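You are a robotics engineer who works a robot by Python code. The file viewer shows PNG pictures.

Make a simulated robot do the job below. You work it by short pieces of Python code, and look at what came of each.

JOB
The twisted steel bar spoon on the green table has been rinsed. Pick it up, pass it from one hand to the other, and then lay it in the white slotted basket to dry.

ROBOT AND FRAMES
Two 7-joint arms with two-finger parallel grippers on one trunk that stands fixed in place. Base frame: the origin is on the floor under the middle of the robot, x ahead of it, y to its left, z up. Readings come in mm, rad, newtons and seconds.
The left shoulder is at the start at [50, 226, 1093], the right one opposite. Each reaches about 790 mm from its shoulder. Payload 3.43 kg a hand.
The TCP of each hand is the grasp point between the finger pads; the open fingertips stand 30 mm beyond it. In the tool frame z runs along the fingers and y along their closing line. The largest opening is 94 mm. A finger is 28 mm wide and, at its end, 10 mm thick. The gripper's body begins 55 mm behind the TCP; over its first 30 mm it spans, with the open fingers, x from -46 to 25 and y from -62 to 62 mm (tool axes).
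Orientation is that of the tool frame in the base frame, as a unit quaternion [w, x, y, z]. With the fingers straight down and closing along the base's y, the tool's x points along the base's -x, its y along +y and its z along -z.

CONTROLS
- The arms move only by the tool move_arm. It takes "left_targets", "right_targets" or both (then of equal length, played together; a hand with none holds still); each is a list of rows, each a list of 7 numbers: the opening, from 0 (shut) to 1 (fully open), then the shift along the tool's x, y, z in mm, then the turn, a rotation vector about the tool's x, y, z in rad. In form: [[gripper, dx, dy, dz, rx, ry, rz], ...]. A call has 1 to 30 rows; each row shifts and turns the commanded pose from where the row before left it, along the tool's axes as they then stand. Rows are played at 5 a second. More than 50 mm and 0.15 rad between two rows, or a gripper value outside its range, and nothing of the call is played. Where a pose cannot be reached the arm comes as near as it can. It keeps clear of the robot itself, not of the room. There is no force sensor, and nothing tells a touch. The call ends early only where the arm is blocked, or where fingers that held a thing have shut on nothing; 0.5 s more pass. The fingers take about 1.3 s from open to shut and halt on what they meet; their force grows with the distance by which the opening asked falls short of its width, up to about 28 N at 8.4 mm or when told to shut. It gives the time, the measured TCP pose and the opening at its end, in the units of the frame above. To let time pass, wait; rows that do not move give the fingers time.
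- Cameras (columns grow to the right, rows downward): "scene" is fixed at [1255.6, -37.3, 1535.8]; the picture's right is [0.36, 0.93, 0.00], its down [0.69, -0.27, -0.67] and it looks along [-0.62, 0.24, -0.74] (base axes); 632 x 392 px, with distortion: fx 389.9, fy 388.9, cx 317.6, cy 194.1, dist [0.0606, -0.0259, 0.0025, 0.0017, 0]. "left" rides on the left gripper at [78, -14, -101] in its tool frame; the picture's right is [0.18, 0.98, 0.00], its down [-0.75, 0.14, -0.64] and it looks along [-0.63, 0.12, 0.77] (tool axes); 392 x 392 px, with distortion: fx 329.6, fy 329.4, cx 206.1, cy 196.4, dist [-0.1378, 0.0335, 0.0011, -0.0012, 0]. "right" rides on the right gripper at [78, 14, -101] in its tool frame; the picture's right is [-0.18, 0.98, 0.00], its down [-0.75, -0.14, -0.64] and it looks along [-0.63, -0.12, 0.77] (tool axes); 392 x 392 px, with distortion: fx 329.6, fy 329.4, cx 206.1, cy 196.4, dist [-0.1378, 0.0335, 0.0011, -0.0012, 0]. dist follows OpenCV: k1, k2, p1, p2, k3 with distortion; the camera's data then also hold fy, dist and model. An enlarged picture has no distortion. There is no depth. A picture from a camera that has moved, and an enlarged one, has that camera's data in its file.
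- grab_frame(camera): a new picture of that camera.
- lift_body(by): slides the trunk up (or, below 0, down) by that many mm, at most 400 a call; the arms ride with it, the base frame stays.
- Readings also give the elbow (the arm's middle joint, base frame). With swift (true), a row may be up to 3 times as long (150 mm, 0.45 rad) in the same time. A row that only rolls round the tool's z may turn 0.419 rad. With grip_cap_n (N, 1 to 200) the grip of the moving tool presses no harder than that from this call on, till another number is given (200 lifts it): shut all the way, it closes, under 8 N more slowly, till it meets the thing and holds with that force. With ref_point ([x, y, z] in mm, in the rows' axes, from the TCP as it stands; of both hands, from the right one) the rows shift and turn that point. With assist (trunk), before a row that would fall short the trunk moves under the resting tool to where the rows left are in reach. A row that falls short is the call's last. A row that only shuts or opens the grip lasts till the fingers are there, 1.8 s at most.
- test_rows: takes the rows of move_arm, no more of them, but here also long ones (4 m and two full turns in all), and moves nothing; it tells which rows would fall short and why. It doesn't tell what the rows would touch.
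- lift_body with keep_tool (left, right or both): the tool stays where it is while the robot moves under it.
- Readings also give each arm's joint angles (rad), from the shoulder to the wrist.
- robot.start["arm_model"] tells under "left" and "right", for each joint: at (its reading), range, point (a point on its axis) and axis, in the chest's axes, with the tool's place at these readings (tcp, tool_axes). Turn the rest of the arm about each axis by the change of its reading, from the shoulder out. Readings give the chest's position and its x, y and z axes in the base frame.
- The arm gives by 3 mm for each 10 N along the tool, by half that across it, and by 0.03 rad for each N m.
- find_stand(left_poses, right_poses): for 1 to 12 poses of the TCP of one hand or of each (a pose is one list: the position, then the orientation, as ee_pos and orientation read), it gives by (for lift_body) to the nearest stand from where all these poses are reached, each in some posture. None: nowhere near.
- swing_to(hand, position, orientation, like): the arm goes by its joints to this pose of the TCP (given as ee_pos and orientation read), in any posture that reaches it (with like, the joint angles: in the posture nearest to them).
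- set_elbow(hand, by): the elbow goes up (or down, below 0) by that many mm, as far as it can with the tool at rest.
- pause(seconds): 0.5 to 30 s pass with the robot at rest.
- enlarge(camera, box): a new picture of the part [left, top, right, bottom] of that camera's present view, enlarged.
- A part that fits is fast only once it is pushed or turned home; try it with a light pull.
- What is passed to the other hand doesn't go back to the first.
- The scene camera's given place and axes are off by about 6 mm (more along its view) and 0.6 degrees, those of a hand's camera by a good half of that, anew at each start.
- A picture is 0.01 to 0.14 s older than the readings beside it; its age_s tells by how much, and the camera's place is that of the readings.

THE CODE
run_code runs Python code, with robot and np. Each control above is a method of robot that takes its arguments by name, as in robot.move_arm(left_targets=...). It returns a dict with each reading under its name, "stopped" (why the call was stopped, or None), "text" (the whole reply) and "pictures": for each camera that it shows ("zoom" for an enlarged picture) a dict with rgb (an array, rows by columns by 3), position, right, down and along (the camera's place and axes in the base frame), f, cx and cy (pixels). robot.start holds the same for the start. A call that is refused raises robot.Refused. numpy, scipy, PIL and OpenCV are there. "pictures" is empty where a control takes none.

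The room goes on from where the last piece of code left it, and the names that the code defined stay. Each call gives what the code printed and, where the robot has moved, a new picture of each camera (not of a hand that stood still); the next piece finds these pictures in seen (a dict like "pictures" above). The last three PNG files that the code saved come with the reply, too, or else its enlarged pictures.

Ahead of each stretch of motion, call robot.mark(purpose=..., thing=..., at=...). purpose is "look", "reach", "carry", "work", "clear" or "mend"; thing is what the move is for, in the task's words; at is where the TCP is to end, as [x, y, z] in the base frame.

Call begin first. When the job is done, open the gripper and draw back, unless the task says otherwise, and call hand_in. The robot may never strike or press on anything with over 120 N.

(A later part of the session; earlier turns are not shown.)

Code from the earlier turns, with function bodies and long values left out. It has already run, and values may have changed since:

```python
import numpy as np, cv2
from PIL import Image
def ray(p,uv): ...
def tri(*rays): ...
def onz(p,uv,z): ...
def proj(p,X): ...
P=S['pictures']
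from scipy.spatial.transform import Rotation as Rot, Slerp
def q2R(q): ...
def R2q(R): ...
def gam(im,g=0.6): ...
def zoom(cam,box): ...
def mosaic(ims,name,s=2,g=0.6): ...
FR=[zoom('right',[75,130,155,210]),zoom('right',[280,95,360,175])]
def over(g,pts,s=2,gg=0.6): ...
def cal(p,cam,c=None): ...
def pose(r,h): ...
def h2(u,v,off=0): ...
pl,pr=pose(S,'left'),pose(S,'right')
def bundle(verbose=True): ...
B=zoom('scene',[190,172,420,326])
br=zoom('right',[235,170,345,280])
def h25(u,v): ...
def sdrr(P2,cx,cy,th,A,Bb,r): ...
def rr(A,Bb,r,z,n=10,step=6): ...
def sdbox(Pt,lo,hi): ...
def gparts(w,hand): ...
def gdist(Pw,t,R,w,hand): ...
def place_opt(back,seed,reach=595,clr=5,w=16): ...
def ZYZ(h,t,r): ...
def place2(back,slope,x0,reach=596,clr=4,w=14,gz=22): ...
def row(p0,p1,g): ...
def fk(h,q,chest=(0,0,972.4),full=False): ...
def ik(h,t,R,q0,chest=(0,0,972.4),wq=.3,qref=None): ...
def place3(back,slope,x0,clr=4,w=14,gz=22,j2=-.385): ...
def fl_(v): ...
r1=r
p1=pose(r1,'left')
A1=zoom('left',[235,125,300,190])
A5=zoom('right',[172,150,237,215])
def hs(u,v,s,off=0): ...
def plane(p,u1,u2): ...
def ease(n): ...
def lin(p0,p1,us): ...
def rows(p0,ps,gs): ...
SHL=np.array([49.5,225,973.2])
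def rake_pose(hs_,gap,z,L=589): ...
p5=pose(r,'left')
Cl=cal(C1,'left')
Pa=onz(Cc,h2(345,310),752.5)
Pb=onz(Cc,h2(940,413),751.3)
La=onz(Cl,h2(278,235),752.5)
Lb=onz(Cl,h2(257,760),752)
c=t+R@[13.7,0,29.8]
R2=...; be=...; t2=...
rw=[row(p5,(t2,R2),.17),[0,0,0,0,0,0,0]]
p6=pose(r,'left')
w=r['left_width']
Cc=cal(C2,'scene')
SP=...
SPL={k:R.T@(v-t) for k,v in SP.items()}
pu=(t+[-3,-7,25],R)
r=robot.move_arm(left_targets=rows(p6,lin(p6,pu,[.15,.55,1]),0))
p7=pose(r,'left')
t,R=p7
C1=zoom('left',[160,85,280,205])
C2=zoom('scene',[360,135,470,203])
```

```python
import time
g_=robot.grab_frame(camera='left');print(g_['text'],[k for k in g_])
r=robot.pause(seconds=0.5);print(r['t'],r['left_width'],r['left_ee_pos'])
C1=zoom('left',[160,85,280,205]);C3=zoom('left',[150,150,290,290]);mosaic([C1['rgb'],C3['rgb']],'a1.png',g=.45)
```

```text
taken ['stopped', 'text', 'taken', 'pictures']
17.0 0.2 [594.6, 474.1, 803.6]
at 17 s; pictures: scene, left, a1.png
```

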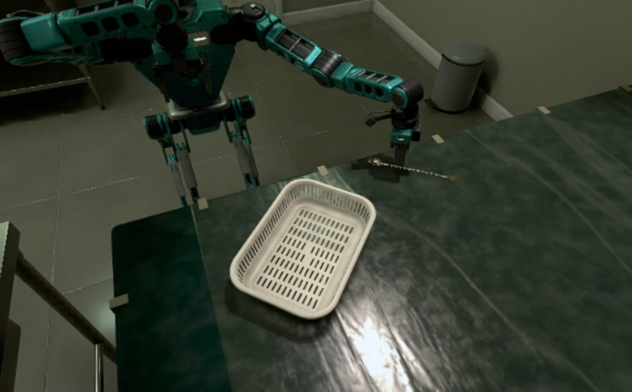

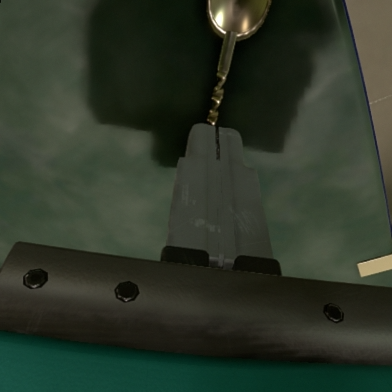

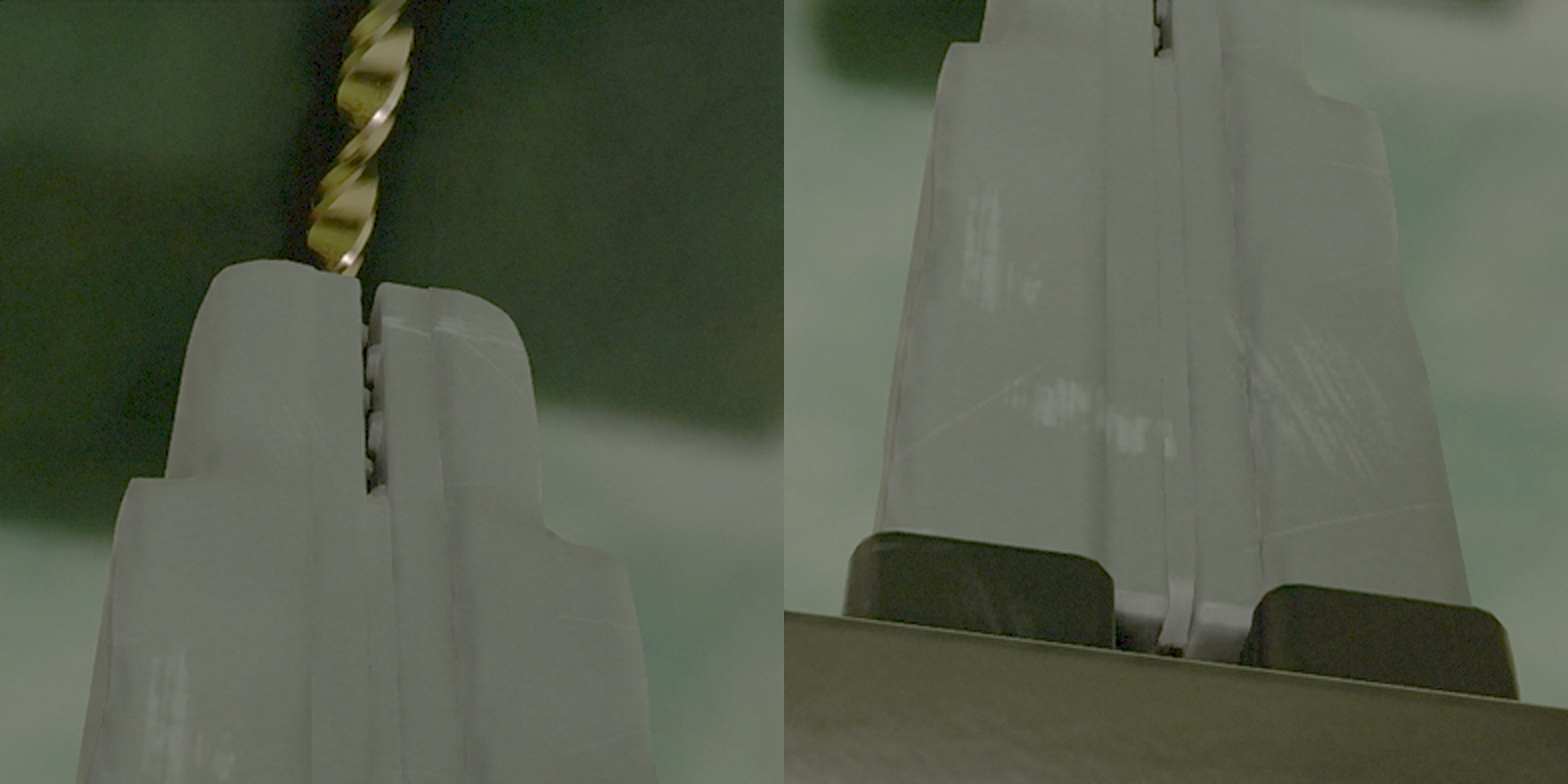

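```python
p7=pose(r,'left')
Cc=cal(C2,'scene');Cl=cal(C1,'left')
Pa=onz(Cc,h2(323,337),752.6);Pb=onz(Cc,h2(915,464),751.4);hs_=np.degrees(np.arctan2(*(Pb-Pa)[[1,0]]));print(Pa,Pb,hs_)
ds=(Pb-Pa)/np.linalg.norm(Pb-Pa);nn=np.array([-ds[1],ds[0],0])
La=onz(Cl,h2(375,80),752.5);Lb=onz(Cl,h2(343,215),752.5);print('lateral',(La-Pa)@nn,(Lb-Pa)@nn)
c=Pa+ds*13+nn*((La-Pa)@nn)*.5;c[2]=748.6
for be in np.arange(0.5,6,.1):
    R2=ZYZ(hs_,be,0);t2=c-R2@[13.7,0,29.8]
    if np.linalg.norm(t2-190*R2[:,2]-SHL)<591.3: break
print(be,t2)
pg=(t2,R2);pm=(t2+[0,0,14],R2)
rw=rows(p7,[*lin(p7,pm,[.3,.75,1]),(t2+[0,0,7],R2),(t2+[0,0,2],R2),pg,pg],[.2]*6+[0])
tr=robot.test_rows(left_targets=rw)['text'];print(tr);assert 'every row' in tr and abs((La-Pa)@nn)<3
robot.mark(purpose='mend',thing='twisted steel bar spoon',at=fl_(t2))
r=robot.move_arm(left_targets=rw,grip_cap_n=200);print(r['text'])
r8=r;p8=pose(r,'left');t,R=p8;w=r['left_width']
print('corners',t+R@[13.7,w/2,29.8],t+R@[-13.7,-w/2,29.8])
C1=zoom('left',[160,85,280,205]);mosaic([C1['rgb']],'a1.png',g=.45)
C2=zoom('scene',[360,135,470,203]);mosaic([C2['rgb']],'a2.png')
```

```text
[576.24 450.81 752.6 ] [667.44 565.79 751.4 ] 51.57893949062398
lateral 0.2913164136806689 0.23487296700142613
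1.5999999999999996 [592.2  471.16 778.77]
every row is in reach
t: 19.3
left_ee_pos: [593.0, 470.7, 779.9]
left_orientation: [0.014, -0.436, 0.9, 0.007]
left_width: 3.5
left_joint angles: [1.323, 0.508, -0.337, 0.475, 0.442, -1.756, 0.585]
left_elbow: [316.0, 368.0, 924.0]
right_ee_pos: [346.3, -27.9, 985.8]
right_orientation: [0.0, 0.001, 1.0, 0.0]
right_width: 94.0
right_joint angles: [2.107, 0.36, -1.503, 1.775, -1.023, 1.707, -1.669]
right_elbow: [299.8, -314.5, 1123.8]
left joints allow a turn about the tool's z of: [3.665, -2.443]
trunk travel left (down, up): [-1.0, 266.0]
chest position: [-0.5, -1.6, 973.2]
chest axes: [[1.0, 0.0, 0.0002], [0.0, 1.0, 0.0002], [-0.0002, -0.0002, 1.0]]
corners [583.71 461.78 749.69] [603.43 481.1  750.54]
at 19 s; pictures: scene, left, a1.png, a2.png
```

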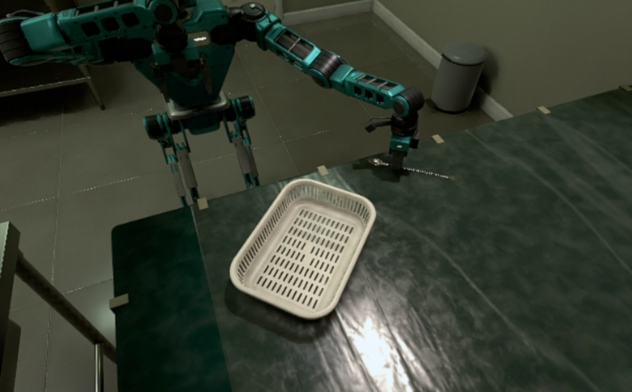

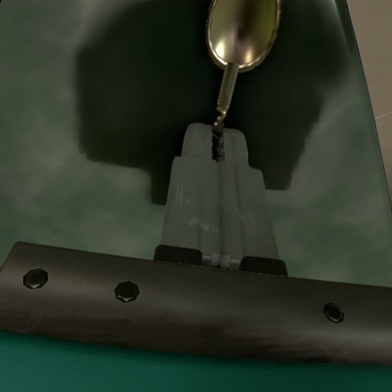

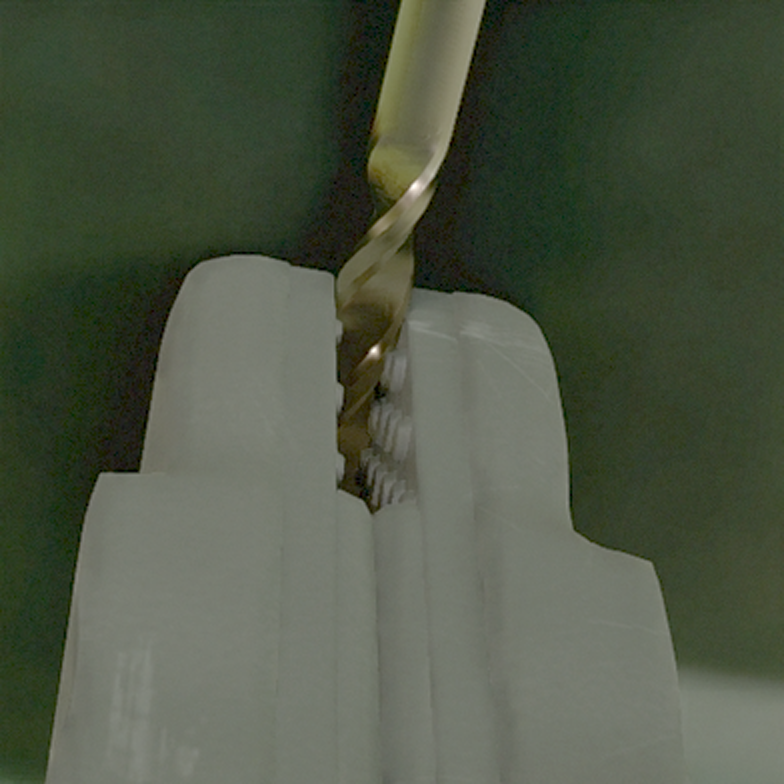

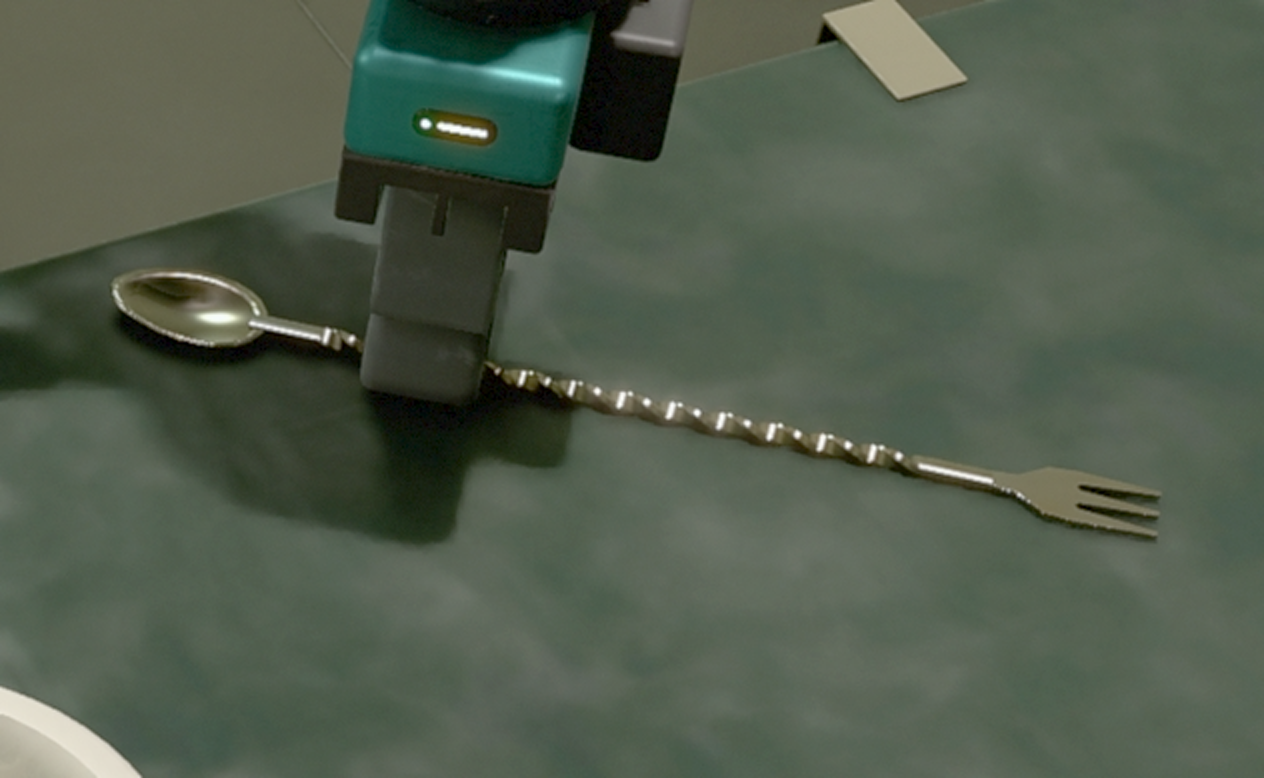

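```python
Cc=cal(C2,'scene');t,R=p8
SP={'bowltip':onz(Cc,h2(112,286),755.5),'tw0':onz(Cc,h2(323,334),752.6),'tw1':onz(Cc,h2(915,464),751.4),'forktip':onz(Cc,h2(1158,515),751.6)}
SPL={k:R.T@(v-t) for k,v in SP.items()};print(SPL)
pu=(t+[-2,-7,25],R)
robot.mark(purpose='carry',thing='twisted steel bar spoon',at=fl_(pu[0]))
r=robot.move_arm(left_targets=rows(p8,lin(p8,pu,[.12,.4,.75,1]),0));print(r['text'])
r9=r;p9=pose(r,'left');t,R=p9
C1=zoom('left',[160,85,280,205]);mosaic([C1['rgb']],'a1.png',g=.45)
C2=zoom('scene',[360,135,470,203]);Image.fromarray(over(cal(C2,'scene'),[t+R@v for v in SPL.values()])).save('a2.png')
```

```text
{'bowltip': array([80.95,  0.35, 21.88]), 'tw0': array([27.03,  1.89, 26.47]), 'tw1': array([-119.81,    0.51,   32.27]), 'forktip': array([-177.83,    0.06,   33.88])}
t: 20.5
left_ee_pos: [591.8, 463.0, 804.9]
left_orientation: [0.014, -0.435, 0.9, 0.008]
left_width: 3.5
left_joint angles: [1.326, 0.513, -0.332, 0.56, 0.442, -1.836, 0.613]
left_elbow: [314.7, 369.3, 926.9]
right_ee_pos: [346.5, -27.7, 985.8]
right_orientation: [0.0, 0.001, 1.0, 0.0]
right_width: 94.0
right_joint angles: [2.107, 0.36, -1.503, 1.773, -1.023, 1.707, -1.669]
right_elbow: [299.8, -314.5, 1123.8]
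left joints allow a turn about the tool's z of: [3.665, -2.443]
trunk travel left (down, up): [-1.0, 266.0]
chest position: [-0.4, -1.5, 973.2]
chest axes: [[1.0, 0.0, 0.0], [0.0, 1.0, 0.0], [0.0, 0.0, 1.0]]
at 20 s; pictures: scene, left, a1.png, a2.png
```

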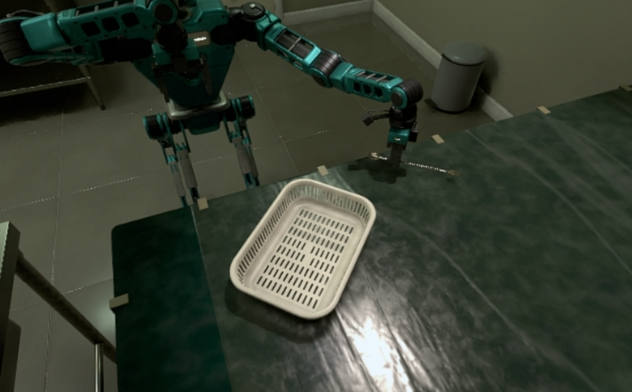

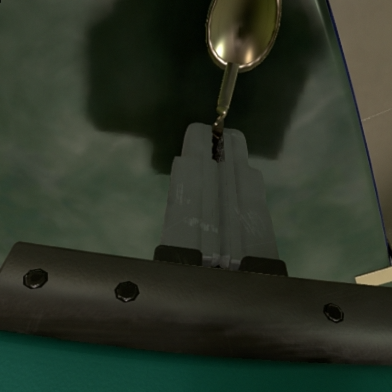

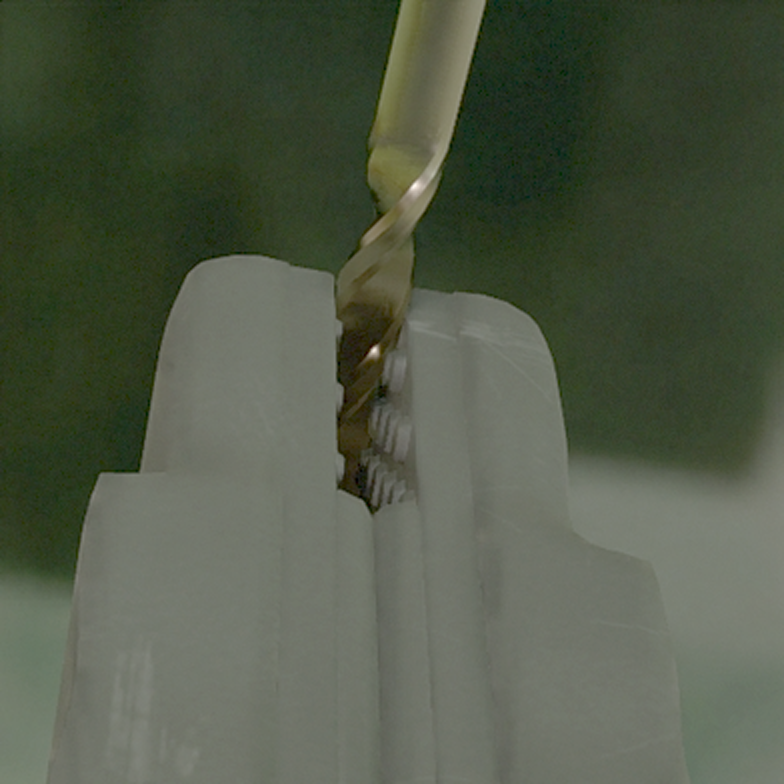

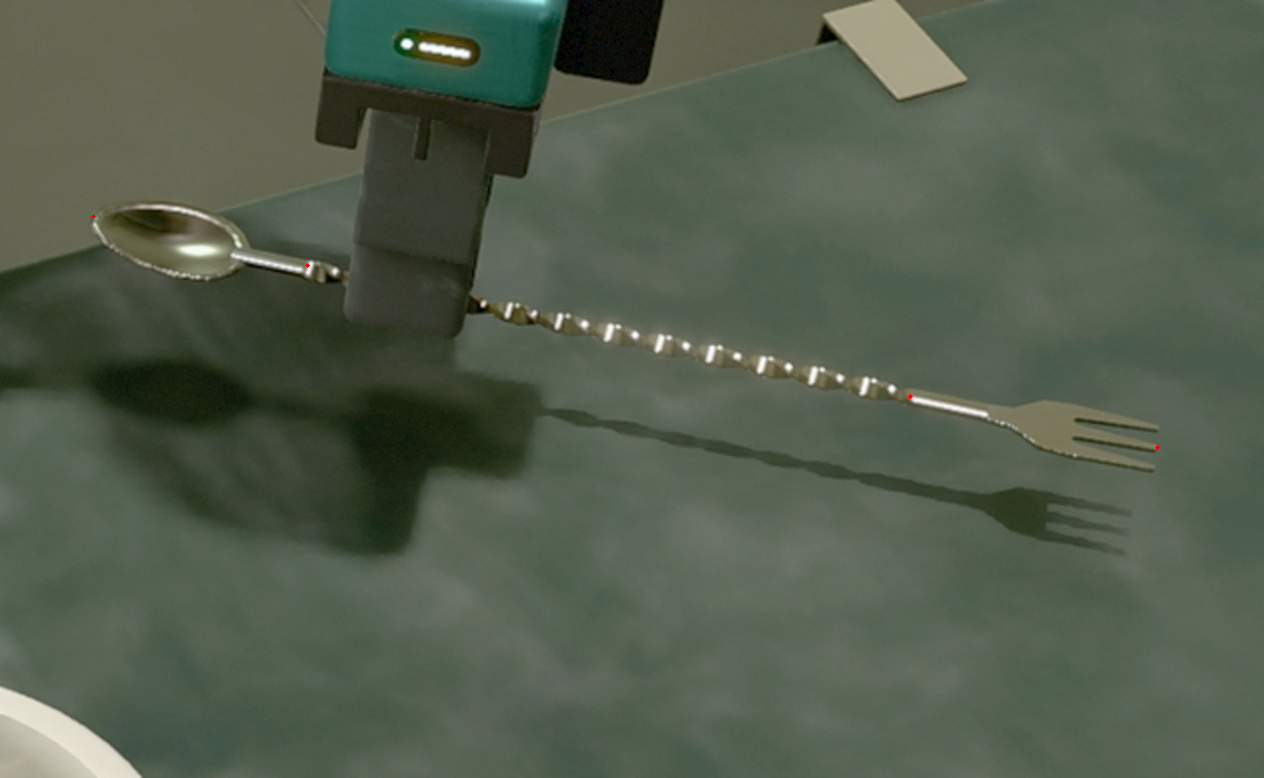

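```python
Bc=cal(B,'scene')
for u1,u2 in [((779,471),(1412,392)),((773,545),(1362,470)),((835,570),(1419,502))]:
    print(tri(ray(Bc,h25(*u1)),ray(cal(br,'right'),h2(*u2,784))))
fl=np.array([onz(Bc,h25(*u),753) for u in [(767,257),(1082,371),(853,835),(502,685)]]);print(fl.mean(0))
BC=fl.mean(0)[:2]
rings=[rr(173,119,60,812),rr(171,117,58,819),rr(163,109,50,820),rr(159,105,47,798),rr(153,99,43,772),rr(148,94,39,759),rr(136,82,28,753)]
BP=np.vstack(rings)
def gparts(w,hand):
    cy=14 if hand=='right' else -14
    return [([-14,-w/2-10,5],[14,w/2+10,30]),([-15,-w/2-15,-55],[15,w/2+15,5]),([-25,-51,-105],[25,51,-55]),([-46,-19,-115],[-25,19,-62]),
            ([-40,-40,-230],[40,40,-105]),([66,cy-20,-130],[104,cy+20,-88]),([25,cy-16,-135],[70,cy+16,-105])]
R=ZYZ(29,46,-125);q,e=ik('right',np.array([695,158,800])-R@[0,0,24],R,np.array([1.55,-.38,-1.5,.55,-1.3,.8,1.6]))
x0=np.r_[q,.78]
for sl in (50,54,57): xx=place3(68,sl,x0,gz=24)
def spoonframe(hd,dip,roll):
    # columns: s (fork->bowl), side, down
    return Rot.from_euler('ZYX',[hd,dip,180+roll],degrees=True).as_matrix()
sL=np.array([146.8,0,-5.8]);sL/=np.linalg.norm(sL)
FL_=np.column_stack([sL,[0,1,0],np.cross(sL,[0,1,0])])
GL=np.array([-119.8,0,32.3])+sL*10
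ANG=np.radians(45);sR=np.array([np.sin(ANG),0,np.cos(ANG)]);FR_=np.column_stack([sR,[0,1,0],np.cross(sR,[0,1,0])]);GR=np.array([0,0,24.])
F=spoonframe(95,10,25);print(F)
GH=np.array([590,70,895.])
RL=F@FL_.T;HL=(GH-RL@GL,RL);RR=F@FR_.T;HR=(GH-RR@GR,RR);HRp=(HR[0]-RR[:,2]*55,RR)
print(HL[0],HR[0],RL[:,2],RR[:,2])
print(ik('left',*HL,np.array(r9['left_joint angles'])),ik('right',*HR,np.array(r9['right_joint angles'])+[0,0,0,0,0,0,1.5]))
```

```text
(array([753.89, 129.17, 753.27]), [0.09635801181574007, 0.09635801181566929])
(array([783.94, 115.99, 753.64]), [0.21108456294659647, 0.2110845629465989])
(array([801.89, 133.37, 753.15]), [0.07014077402803973, 0.07014077402803487])
[777.81 131.14 753.  ]
68 50 [694.69 156.65 793.27] [  30.36   45.82 -116.33] 49.5 [ 0.95 -0.23 -0.21] q [ 1.54 -0.38 -1.72  0.31 -1.62  0.71  1.36] [32.  0.  0.  5. 48. 52. 59.  2.  0. 27.  0. -0.]
68 54 [698.27 155.39 794.18] [  29.48   46.75 -126.2 ] 42.6 [ 0.97 -0.08 -0.21] q [ 1.51 -0.38 -1.59  0.31 -1.79  0.72  1.21] [33. -0. -0.  3. 46. 58. 60.  2.  0.  1.  0.  0.]
68 57 [712.32 138.26 797.29] [  22.77   48.67 -133.51] 35.9 [ 0.97 -0.05 -0.23] q [ 1.53 -0.38 -1.73  0.3  -1.78  0.69  1.27] [32. -0.  0.  0. 43. 66. 64.  2. -0.  0.  1. -0.]
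[[-0.09  0.91 -0.41]
 [ 0.98  0.01 -0.19]
 [-0.17 -0.42 -0.89]]
[591.69 184.21 900.31] [598.37  56.64 913.09] [-0.4  -0.23 -0.88] [-0.35  0.56 -0.75]
(array([ 1.8 ,  0.05, -2.57,  0.15,  2.85, -2.01, -1.39]), np.float64(20.607147195326974)) (array([ 1.71, -0.21, -1.52,  0.13, -0.85,  1.7 , -0.96]), np.float64(33.58241338826093))
at 20 s; pictures: none, as the robot has not moved
```

```python
F=spoonframe(95,10,-25)
RL=F@FL_.T;HL=(GH-RL@GL,RL);RR=F@FR_.T;HR=(GH-RR@GR,RR);HRp=(HR[0]-RR[:,2]*62,RR)
print(HL[0],HR[0],HRp[0],RL[:,2],RR[:,2])
print(ik('left',*HL,np.array(r9['left_joint angles'])+[0,0,0,.6,0,0,-2]),ik('right',*HR,np.array(r9['right_joint angles'])+[0,0,0,0,0,0,1.5]))
def prof(n,a=3):
    v=np.minimum(np.minimum(np.arange(1,n+1),np.arange(n,0,-1))/(a+1),1);return np.cumsum(v)/v.sum()
def bez(P_,u):
    P_=[np.array(p,float) for p in P_]
    while len(P_)>1: P_=[a_*(1-u)+b_*u for a_,b_ in zip(P_[:-1],P_[1:])]
    return P_[0]
N=22;us=prof(N)
pR=pose(r9,'right')
psL=[(bez([p9[0],p9[0]+[-12,-60,75],HL[0]+[0,90,5],HL[0]],u),q_[1]) for u,q_ in zip(us,lin(p9,HL,us))]
psR=[(bez([pR[0],(pR[0]+HRp[0])/2+[-10,-30,15],HRp[0]],u),q_[1]) for u,q_ in zip(us,lin(pR,HRp,us))]
rwL=rows(p9,psL,0);rwR=rows(pR,psR,np.interp(np.arange(N),[0,10,18],[1,1,.36]))
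print(np.linalg.norm(np.array(rwL)[:,4:],axis=1).max(),np.linalg.norm(np.array(rwR)[:,4:],axis=1).max())
def gsurf(t,R,w,hand):
    out=[]
    for lo,hi in gparts(w,hand):
        out.append(np.stack(np.meshgrid(*[np.linspace(a_,b_,6) for a_,b_ in zip(lo,hi)]),-1).reshape(-1,3))
    return np.vstack(out)@R.T+t
spL=np.linspace(SPL['bowltip'],SPL['forktip'],60)
print([(int(gdist(gsurf(*a_,4,'left'),*b_,94 if i<16 else 40,'right').min()),int(gdist(spL@a_[1].T+a_[0],*b_,94 if i<16 else 40,'right').min()),int((spL@a_[1].T+a_[0])[:,2].min())) for i,(a_,b_) in enumerate(zip(psL,psR))])
ext=rows(HRp,lin(HRp,HR,[.5,1]),.3)
print(robot.test_rows(left_targets=rwL+[[0]*7]*2,right_targets=rwR+ext)['text'])
```

```text
[568.5  182.18 900.31] [584.08  55.39 913.09] [568.78  17.63 959.84] [ 0.44 -0.16 -0.88] [ 0.25  0.61 -0.75]
(array([ 1.06,  0.27, -0.33,  1.6 ,  0.63, -2.01, -0.97]), np.float64(0.00047581593830728125)) (array([ 1.7 ,  0.25, -1.49,  1.17, -1.31,  1.03, -0.99]), np.float64(0.0008671607553520829))
0.12473316373493211 0.07534868808011047
[(372, 445, 781), (361, 438, 787), (347, 429, 793), (331, 417, 801), (318, 406, 808), (306, 396, 815), (295, 385, 821), (287, 374, 826), (280, 364, 831), (260, 352, 836), (241, 334, 840), (218, 308, 844), (197, 276, 847), (180, 237, 850), (165, 195, 853), (153, 152, 856), (149, 130, 858), (133, 88, 860), (122, 52, 862), (114, 37, 863), (108, 31, 863), (105, 28, 864)]
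every row is in reach
at 20 s; pictures: scene
```

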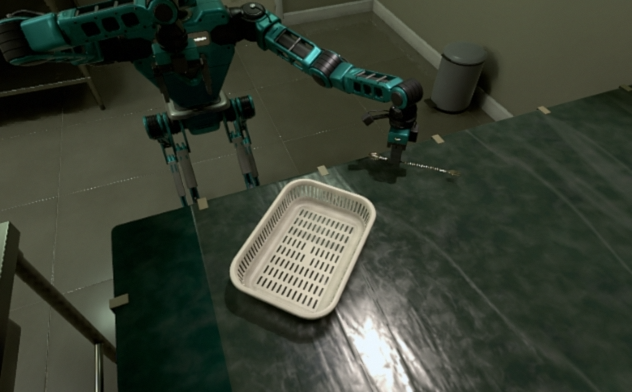

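```python
F=spoonframe(95,10,-30)
RL=F@FL_.T;HL=(GH-RL@GL,RL);RR=F@FR_.T;HR=(GH-RR@GR,RR);HRp=(HR[0]-RR[:,2]*62,RR)
psL=[(bez([p9[0],p9[0]+[-15,-50,105],HL[0]+[0,100,10],HL[0]],u),q_[1]) for u,q_ in zip(us,lin(p9,HL,us))]
psR=[(bez([pR[0],(pR[0]+HRp[0])/2+[-10,-30,15],HRp[0]],u),q_[1]) for u,q_ in zip(us,lin(pR,HRp,us))]
rwL=rows(p9,psL,0);rwR=rows(pR,psR,np.interp(np.arange(N),[0,10,17],[1,1,.36]))
from scipy.spatial import cKDTree
KT=cKDTree(BP)
print([int(KT.query(spL@a_[1].T+a_[0])[0].min()) for a_ in psL])
RP=ZYZ(29.5,46.5,-122.5);PL=(np.array([697,156,797])-RP@GR,RP);PLu=(PL[0]+[-12,-8,70],RP)
HLb=(HL[0]+[-70,110,110],RL)
k=[3,7,11,15,18,21]
tL=rows(p9,[psL[i] for i in k]+[HL,HLb]+[HLb]*5,0)
tR=rows(pR,[psR[i] for i in k]+[HR,HR]+lin(HR,PLu,[.25,.5,.75,1])+[PL],0)
print(robot.test_rows(left_targets=tL,right_targets=tR)['text'])
print(robot.test_rows(left_targets=rwL,right_targets=rwR)['text'])
```

```text
[188, 189, 189, 182, 170, 154, 134, 114, 97, 86, 83, 83, 82, 80, 77, 74, 71, 68, 65, 63, 61, 60]
every row is in reach
every row is in reach
at 20 s; pictures: scene
```

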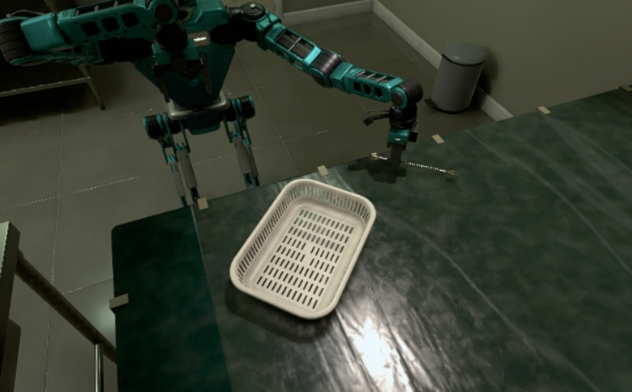

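```python
robot.mark(purpose='carry',thing='twisted steel bar spoon',at=fl_(HL[0]))
r=robot.move_arm(left_targets=rwL,right_targets=rwR);print(r['text'])
r10=r;pl10=pose(r,'left');pr10=pose(r,'right');t,R=pl10;w=r['right_width']
pts=[t+R@v for v in SPL.values()];fp=[pr10[0]+pr10[1]@[sx,sy,29.8] for sx in (-13.7,13.7) for sy in (-w/2-.3,w/2+.3)]
u=proj(cal(r['pictures']['scene'] if 'scene' in r['pictures'] else P['scene'],'scene'),GH+[0,50,10]);print(u)
D1=zoom('scene',[u[0]-70,u[1]-43,u[0]+70,u[1]+43]);Image.fromarray(over(cal(D1,'scene'),pts+fp)).save('a1.png')
D2=robot.grab_frame(camera='right')['pictures']['right'];Image.fromarray(over(cal(D2,'right'),pts[2:]+fp+[GH],s=2)).save('a2.png')
```

```text
t: 25.2
left_ee_pos: [565.9, 182.3, 897.7]
left_orientation: [0.252, 0.635, 0.721, 0.116]
left_width: 3.5
left_joint angles: [1.274, 0.644, -0.855, 1.681, 1.052, -1.634, -0.648]
left_elbow: [295.8, 395.7, 908.9]
right_ee_pos: [562.5, 18.3, 955.5]
right_orientation: [-0.06, 0.535, 0.761, 0.363]
right_width: 33.5
right_joint angles: [1.843, 0.41, -1.592, 1.368, -1.218, 0.962, -0.974]
right_elbow: [325.5, -330.9, 1049.5]
left joints allow a turn about the tool's z of: [2.443, -4.014]
right joints allow a turn about the tool's z of: [4.712, -1.92]
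trunk travel left (down, up): [-1.0, 266.0]
chest position: [0.1, -0.6, 973.7]
chest axes: [[1.0, 0.0, 0.0], [0.0, 1.0, -0.0001], [0.0, 0.0001, 1.0]]
[274.27 156.47]
at 25 s; pictures: scene, right, left, a1.png, a2.png
```

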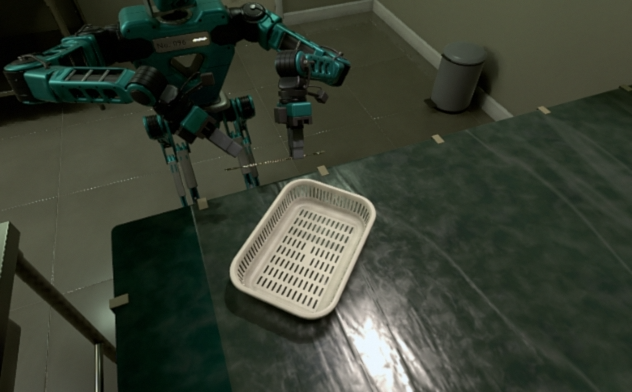

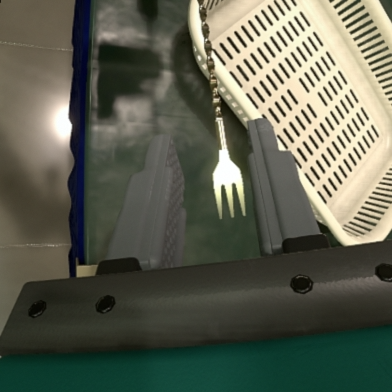

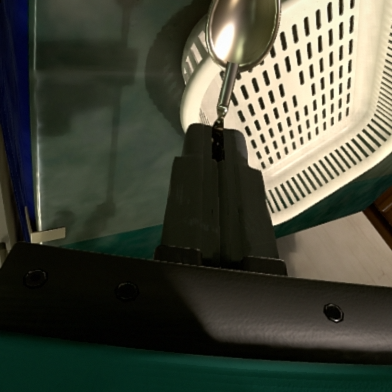

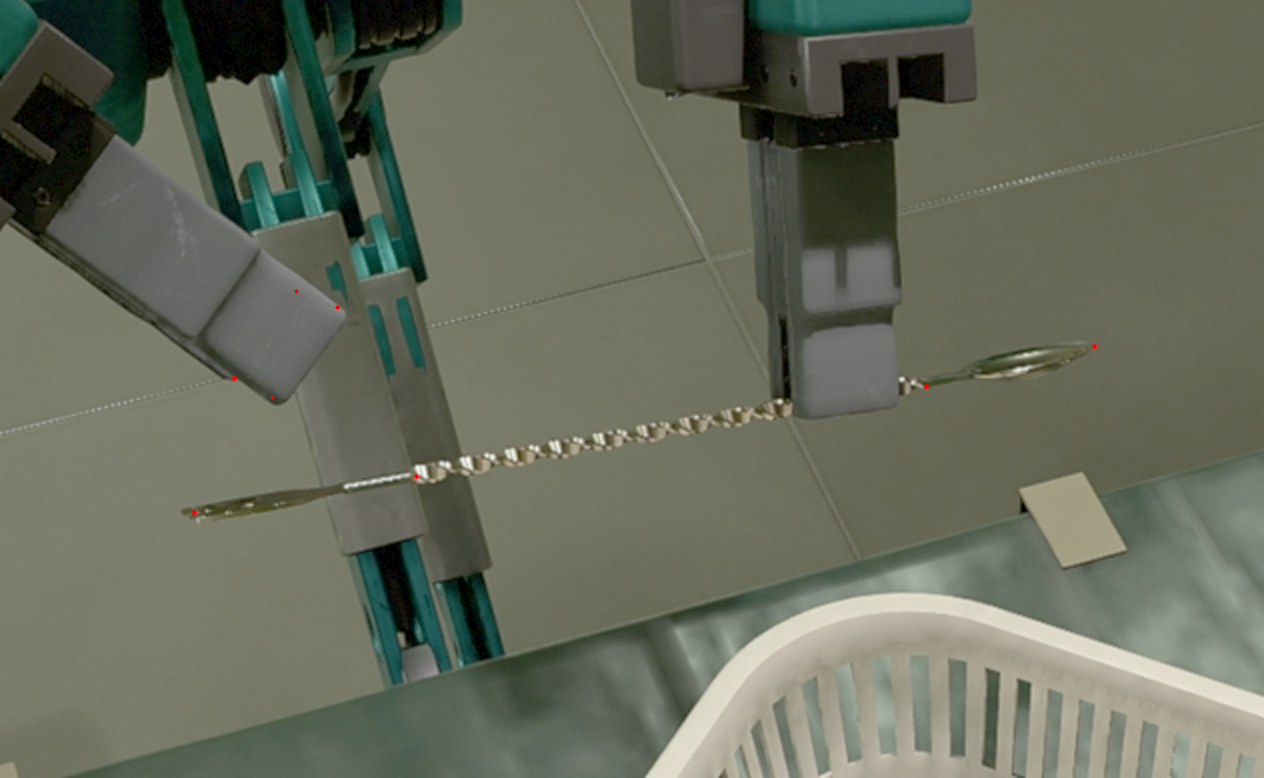

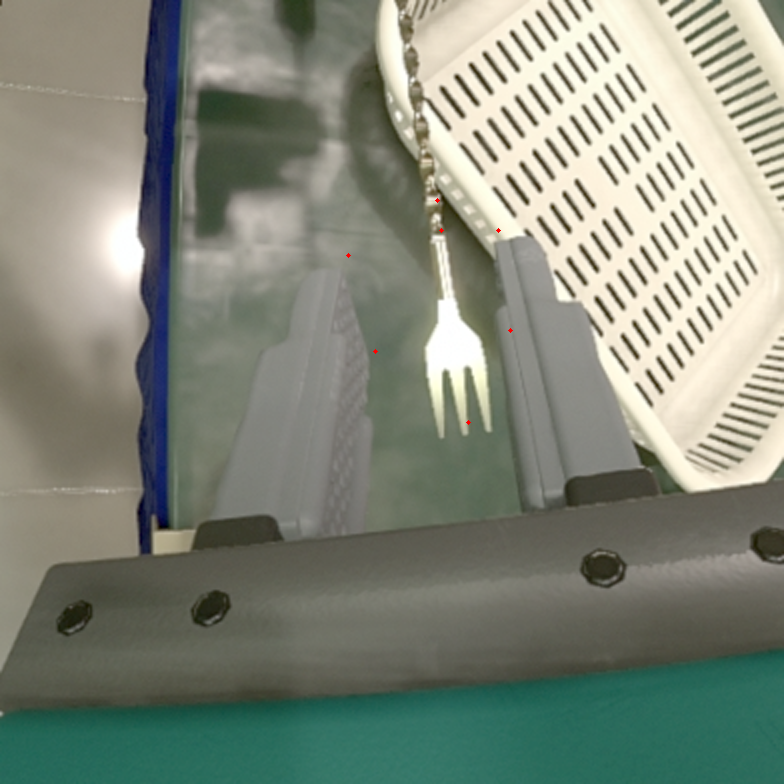

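```python
def intool(p,ps_):
    t,R=ps_;M=R.T@np.column_stack([p['right'],p['down'],p['along']]);return R.T@(p['position']-t),np.degrees(Rot.from_matrix(M).as_rotvec())
E1=zoom('right',[150,80,300,230])
print(intool(P['right'],pr),intool(FR[0],pr),intool(A5,pose(r1,'right')),intool(D2,pr10),intool(E1,pr10),intool(seen['right'],pr10),sep='\n')
print(intool(P['left'],pl),intool(A1,p1),intool(seen['left'],pl10),sep='\n')
print({k:v for k,v in D2.items() if k!='rgb'})
Image.fromarray(over(cal(E1,'right'),pts[2:]+fp,s=2,gg=1)).save('a1.png')
Image.fromarray(np.hstack([over(cal(seen[h],h),np.vstack([rings[i] for i in (0,2,6)]),s=2,gg=1.3) for h in ('left','right')])).save('a2.png')
```

```text
(array([  77.93,   15.24, -100.2 ]), array([-29.05, -34.87,  95.95]))
(array([  77.93,   15.24, -100.2 ]), array([-29.05, -34.87,  95.95]))
(array([  76.4,   15.3, -100.8]), array([-29.04, -34.85,  96.05]))
(array([  75.66,   14.24, -101.28]), array([-28.98, -34.98,  96.13]))
(array([  75.66,   14.24, -101.28]), array([-28.98, -34.98,  96.13]))
(array([  75.66,   14.24, -101.28]), array([-28.98, -34.98,  96.13]))
(array([  77.3,  -15.7, -101.1]), array([-33.18, -27.6 ,  75.97]))
(array([  76.62,  -14.66, -100.91]), array([-33.2 , -27.78,  76.16]))
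(array([  77.5 ,  -12.9 , -101.21]), array([-33.14, -27.46,  76.06]))
{'position': array([ 512.8,   16.5, 1072.6]), 'right': array([0.92, 0.02, 0.39]), 'down': array([ 0.  , -1.  ,  0.04]), 'along': array([ 0.39, -0.03, -0.92]), 'f': 329.6, 'cx': 206.1, 'cy': 196.4, 'fy': 329.4, 'dist': array([-0.14,  0.03,  0.  , -0.  ,  0.  ]), 'model': 'radial', 'age_s': 0.084}
at 25 s; pictures: a1.png, a2.png
```

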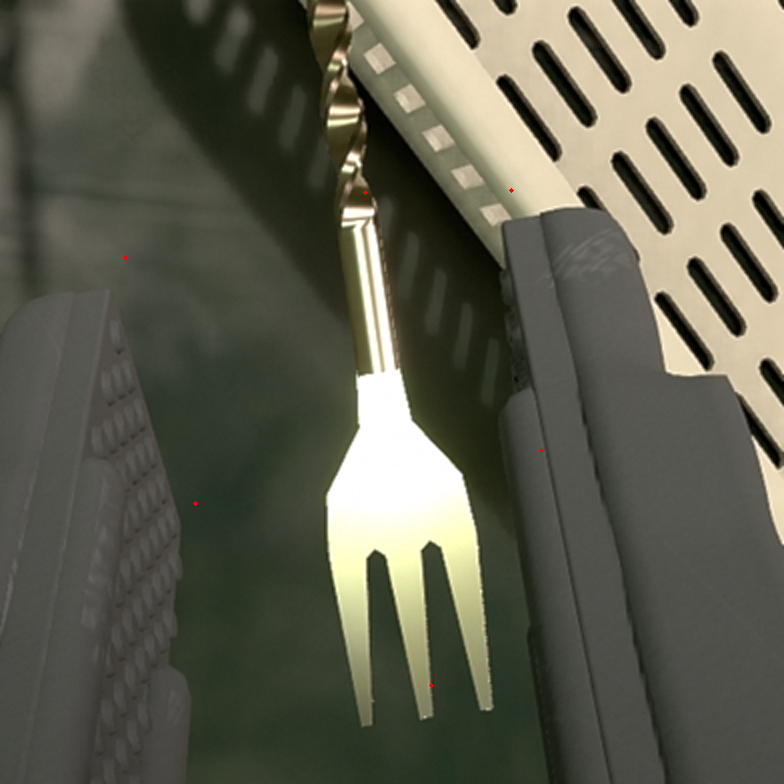

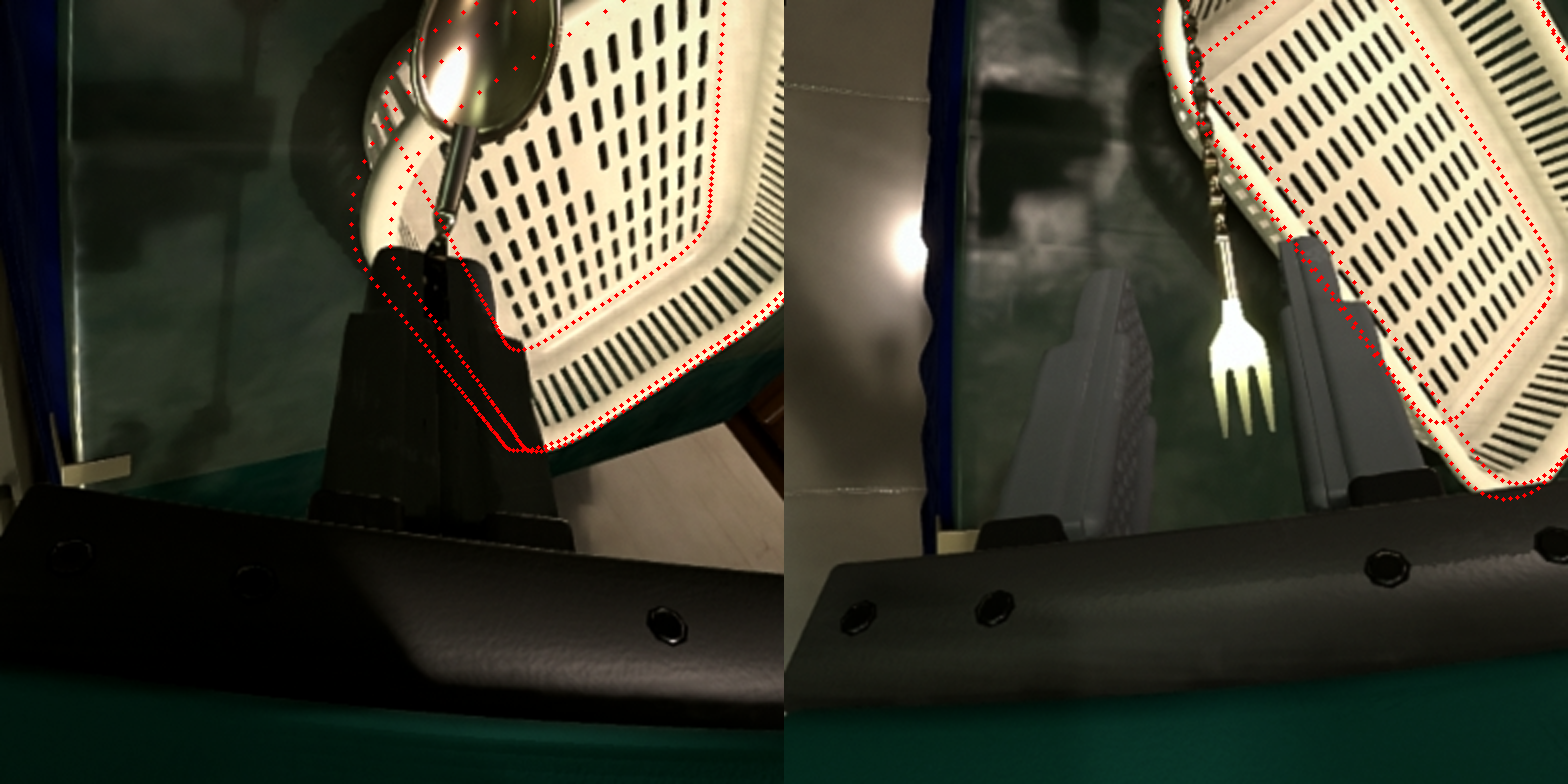

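```python
def fix(p,h,ps_):
    # hand camera with its fitted place on the tool, put at the tool pose ps_
    t0,R0=(pr if h=='right' else pl);c0=cal(P[h],h);t,R=ps_;q=dict(p);Q=R@R0.T
    q['position']=t+Q@(c0['position']-t0)
    for k in ('right','down','along'): q[k]=Q@c0[k]
    return q
K_l=dict(seen['left']);K_r=dict(seen['right']);K_r2=zoom('right',[160,0,310,150]);K_l2=zoom('left',[160,10,290,140])
Ef=fix(E1,'right',pr10);t,R=pr10
X1,e1=tri(ray(Ef,h2(358,212)),ray(cal(D1,'scene'),h2(415,475)));X2,e2=tri(ray(Ef,h2(426,718)),ray(cal(D1,'scene'),h2(190,516)))
print(R.T@(X1-t),e1,R.T@(X2-t),e2,[R.T@(p-t) for p in pts])
Gk=pl10[0]+pl10[1]@GL;gt=R.T@(Gk-t);gt[1]+=0.7*((R.T@(X1-pts[2]))[1]);print(gt)
assert abs(gt[1])<3
HR2=(t+R@(gt-GR),R)
robot.mark(purpose='reach',thing='twisted steel bar spoon',at=fl_(HR2[0]))
rw=rows(pr10,lin(pr10,HR2,ease(7))+[HR2],[.36,.36,.3,.24,.18,.18,.18,0])
r=robot.move_arm(right_targets=rw);print(r['text'])
r11=r;pl11=pose(r,'left');pr11=pose(r,'right')
D1=zoom('scene',[u[0]-70,u[1]-43,u[0]+70,u[1]+43]);Image.fromarray(over(cal(D1,'scene'),pts)).save('a1.png')
E2=zoom('right',[150,70,300,220]);E3=zoom('left',[160,85,280,205]);mosaic([E2['rgb'],E3['rgb']],'a2.png',g=.7)
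```

```text
[-7.15  2.71 77.23] [0.26315606397202984, 0.2631560639720175] [-49.08   2.54  35.35] [0.04613778808772743, 0.046137788087721406] [array([135.63,   1.88, 218.75]), array([ 95.87,   3.54, 182.05]), array([-7.48,  2.47, 77.57]), array([-47.81,   2.14,  35.83])]
[-0.47  2.1  84.71]
t: 27.7
left_ee_pos: [566.0, 182.6, 897.4]
left_orientation: [0.251, 0.635, 0.721, 0.117]
left_width: 3.5
left_joint angles: [1.274, 0.644, -0.855, 1.681, 1.052, -1.634, -0.649]
left_elbow: [295.8, 395.7, 908.9]
right_ee_pos: [584.3, 55.2, 913.0]
right_orientation: [-0.061, 0.534, 0.76, 0.366]
right_width: 3.4
right_joint angles: [1.756, 0.284, -1.614, 1.241, -1.258, 0.89, -1.007]
right_elbow: [340.5, -290.2, 1027.4]
right joints allow a turn about the tool's z of: [4.712, -1.92]
trunk travel left (down, up): [-1.0, 266.0]
chest position: [0.1, -0.6, 973.7]
chest axes: [[1.0, 0.0, 0.0], [0.0, 1.0, 0.0], [0.0, 0.0, 1.0]]
at 28 s; pictures: scene, right, a1.png, a2.png
```

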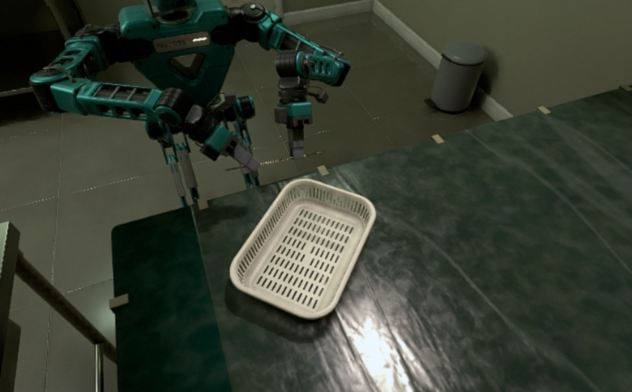

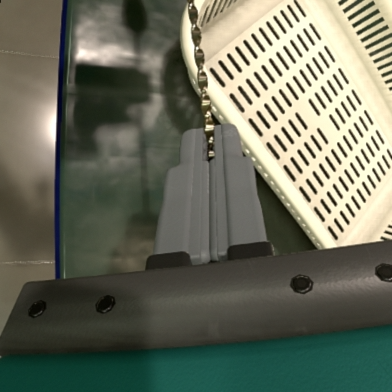

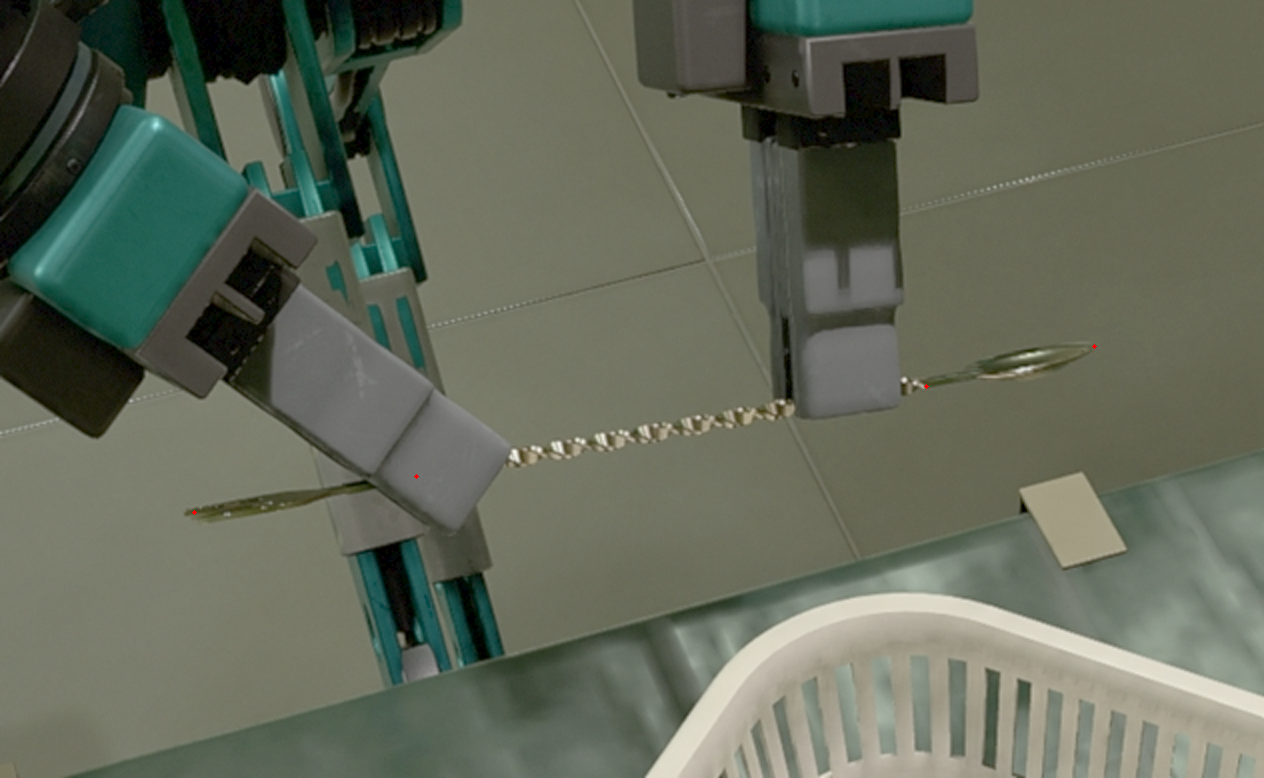

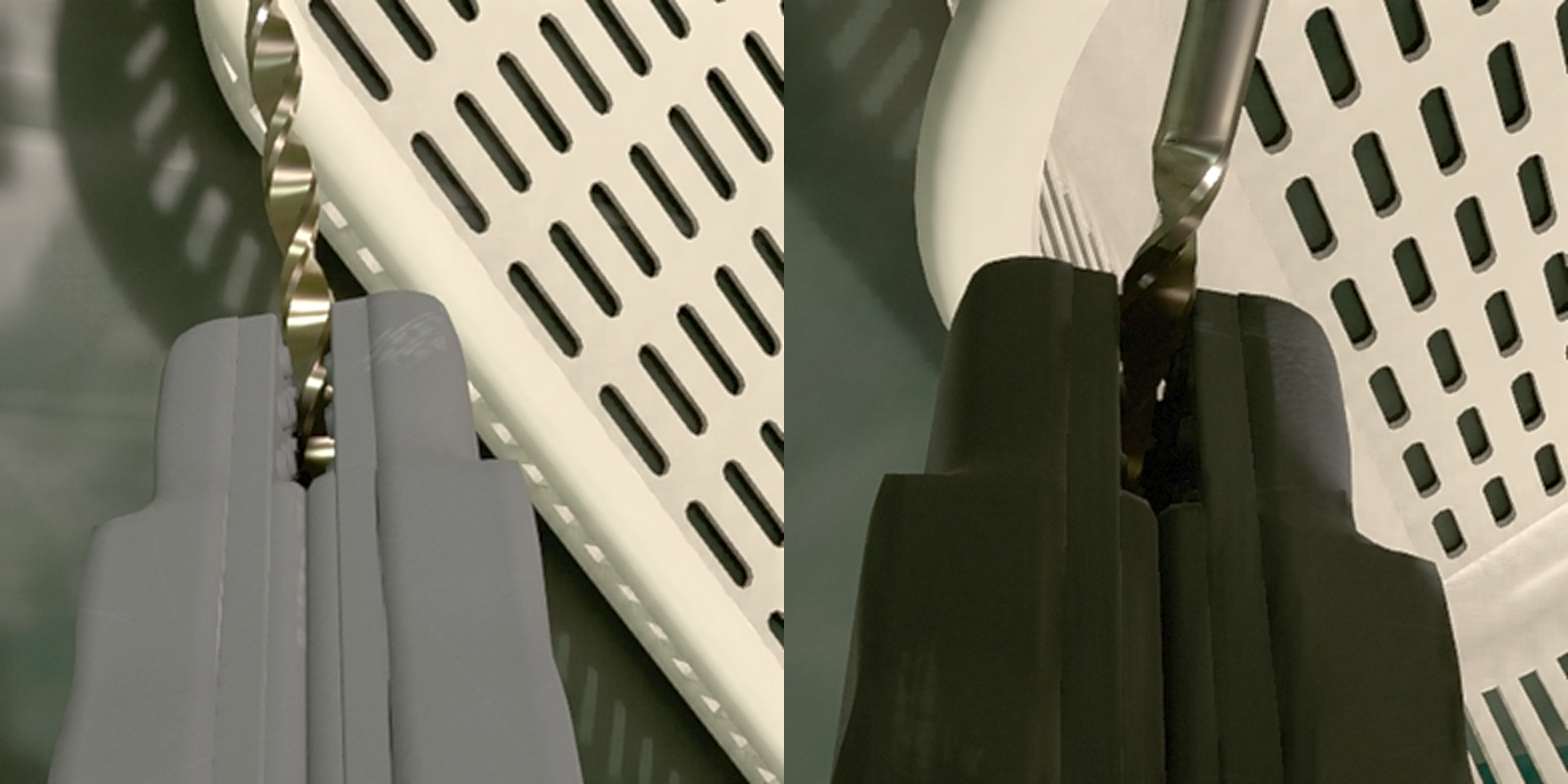

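```python
K_r3=dict(seen['right'])
SPR={k:pr11[1].T@(pl11[0]+pl11[1]@v-pr11[0]) for k,v in SPL.items()};print(SPR)
t,R=pl11
Rb=Rot.from_euler('z',8,degrees=True).as_matrix()@R
LB=(np.array([490,330,985.]),Rb)
print([proj(fix(P['left'],'left',LB),X).round() for X in ([697,156,797],[870,130,755],[640,165,810])])
n=10;uu=ease(n)*.5+.5*prof(n,2)
ps=[pl11]+[(bez([t,t-R[:,2]*75,LB[0]],u_),q_[1]) for u_,q_ in zip(uu,lin(pl11,LB,uu))]
rw=rows(pl11,ps,[.3]+list(np.linspace(.4,1,6))+[1]*(n-6))
tr=robot.test_rows(left_targets=rw)['text'];print(tr);assert 'every row' in tr
robot.mark(purpose='clear',thing='twisted steel bar spoon',at=fl_(LB[0]))
r=robot.move_arm(left_targets=rw);print(r['text'])
r12=r;pl12=pose(r,'left');pr12=pose(r,'right')
D1=zoom('scene',[u[0]-70,u[1]-43,u[0]+70,u[1]+43]);Image.fromarray(over(cal(D1,'scene'),pts)).save('a1.png')
```

```text
{'bowltip': array([136.12,  -2.73, 159.61]), 'tw0': array([ 96.46,  -0.97, 122.81]), 'tw1': array([-6.59, -1.72, 18.03]), 'forktip': array([-46.8 ,  -1.93, -23.82])}
[array([208., 160.]), array([265., 154.]), array([181., 162.])]
every row is in reach
t: 30.7
left_ee_pos: [490.0, 330.6, 987.1]
left_orientation: [0.244, 0.586, 0.761, 0.135]
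left_width: 93.9
left_joint angles: [1.374, 1.052, -0.7, 1.815, 1.339, -1.777, -0.705]
left_elbow: [211.4, 484.1, 957.5]
right_ee_pos: [584.3, 55.3, 912.8]
right_orientation: [-0.06, 0.534, 0.76, 0.365]
right_width: 3.4
right_joint angles: [1.756, 0.284, -1.616, 1.243, -1.262, 0.888, -1.004]
right_elbow: [342.1, -292.5, 1029.4]
left joints allow a turn about the tool's z of: [2.269, -3.665]
trunk travel left (down, up): [-1.0, 266.0]
chest position: [-0.6, -0.2, 973.7]
chest axes: [[1.0, 0.0, -0.0001], [0.0, 1.0, 0.0], [0.0001, 0.0, 1.0]]
at 31 s; pictures: scene, left, a1.png
```

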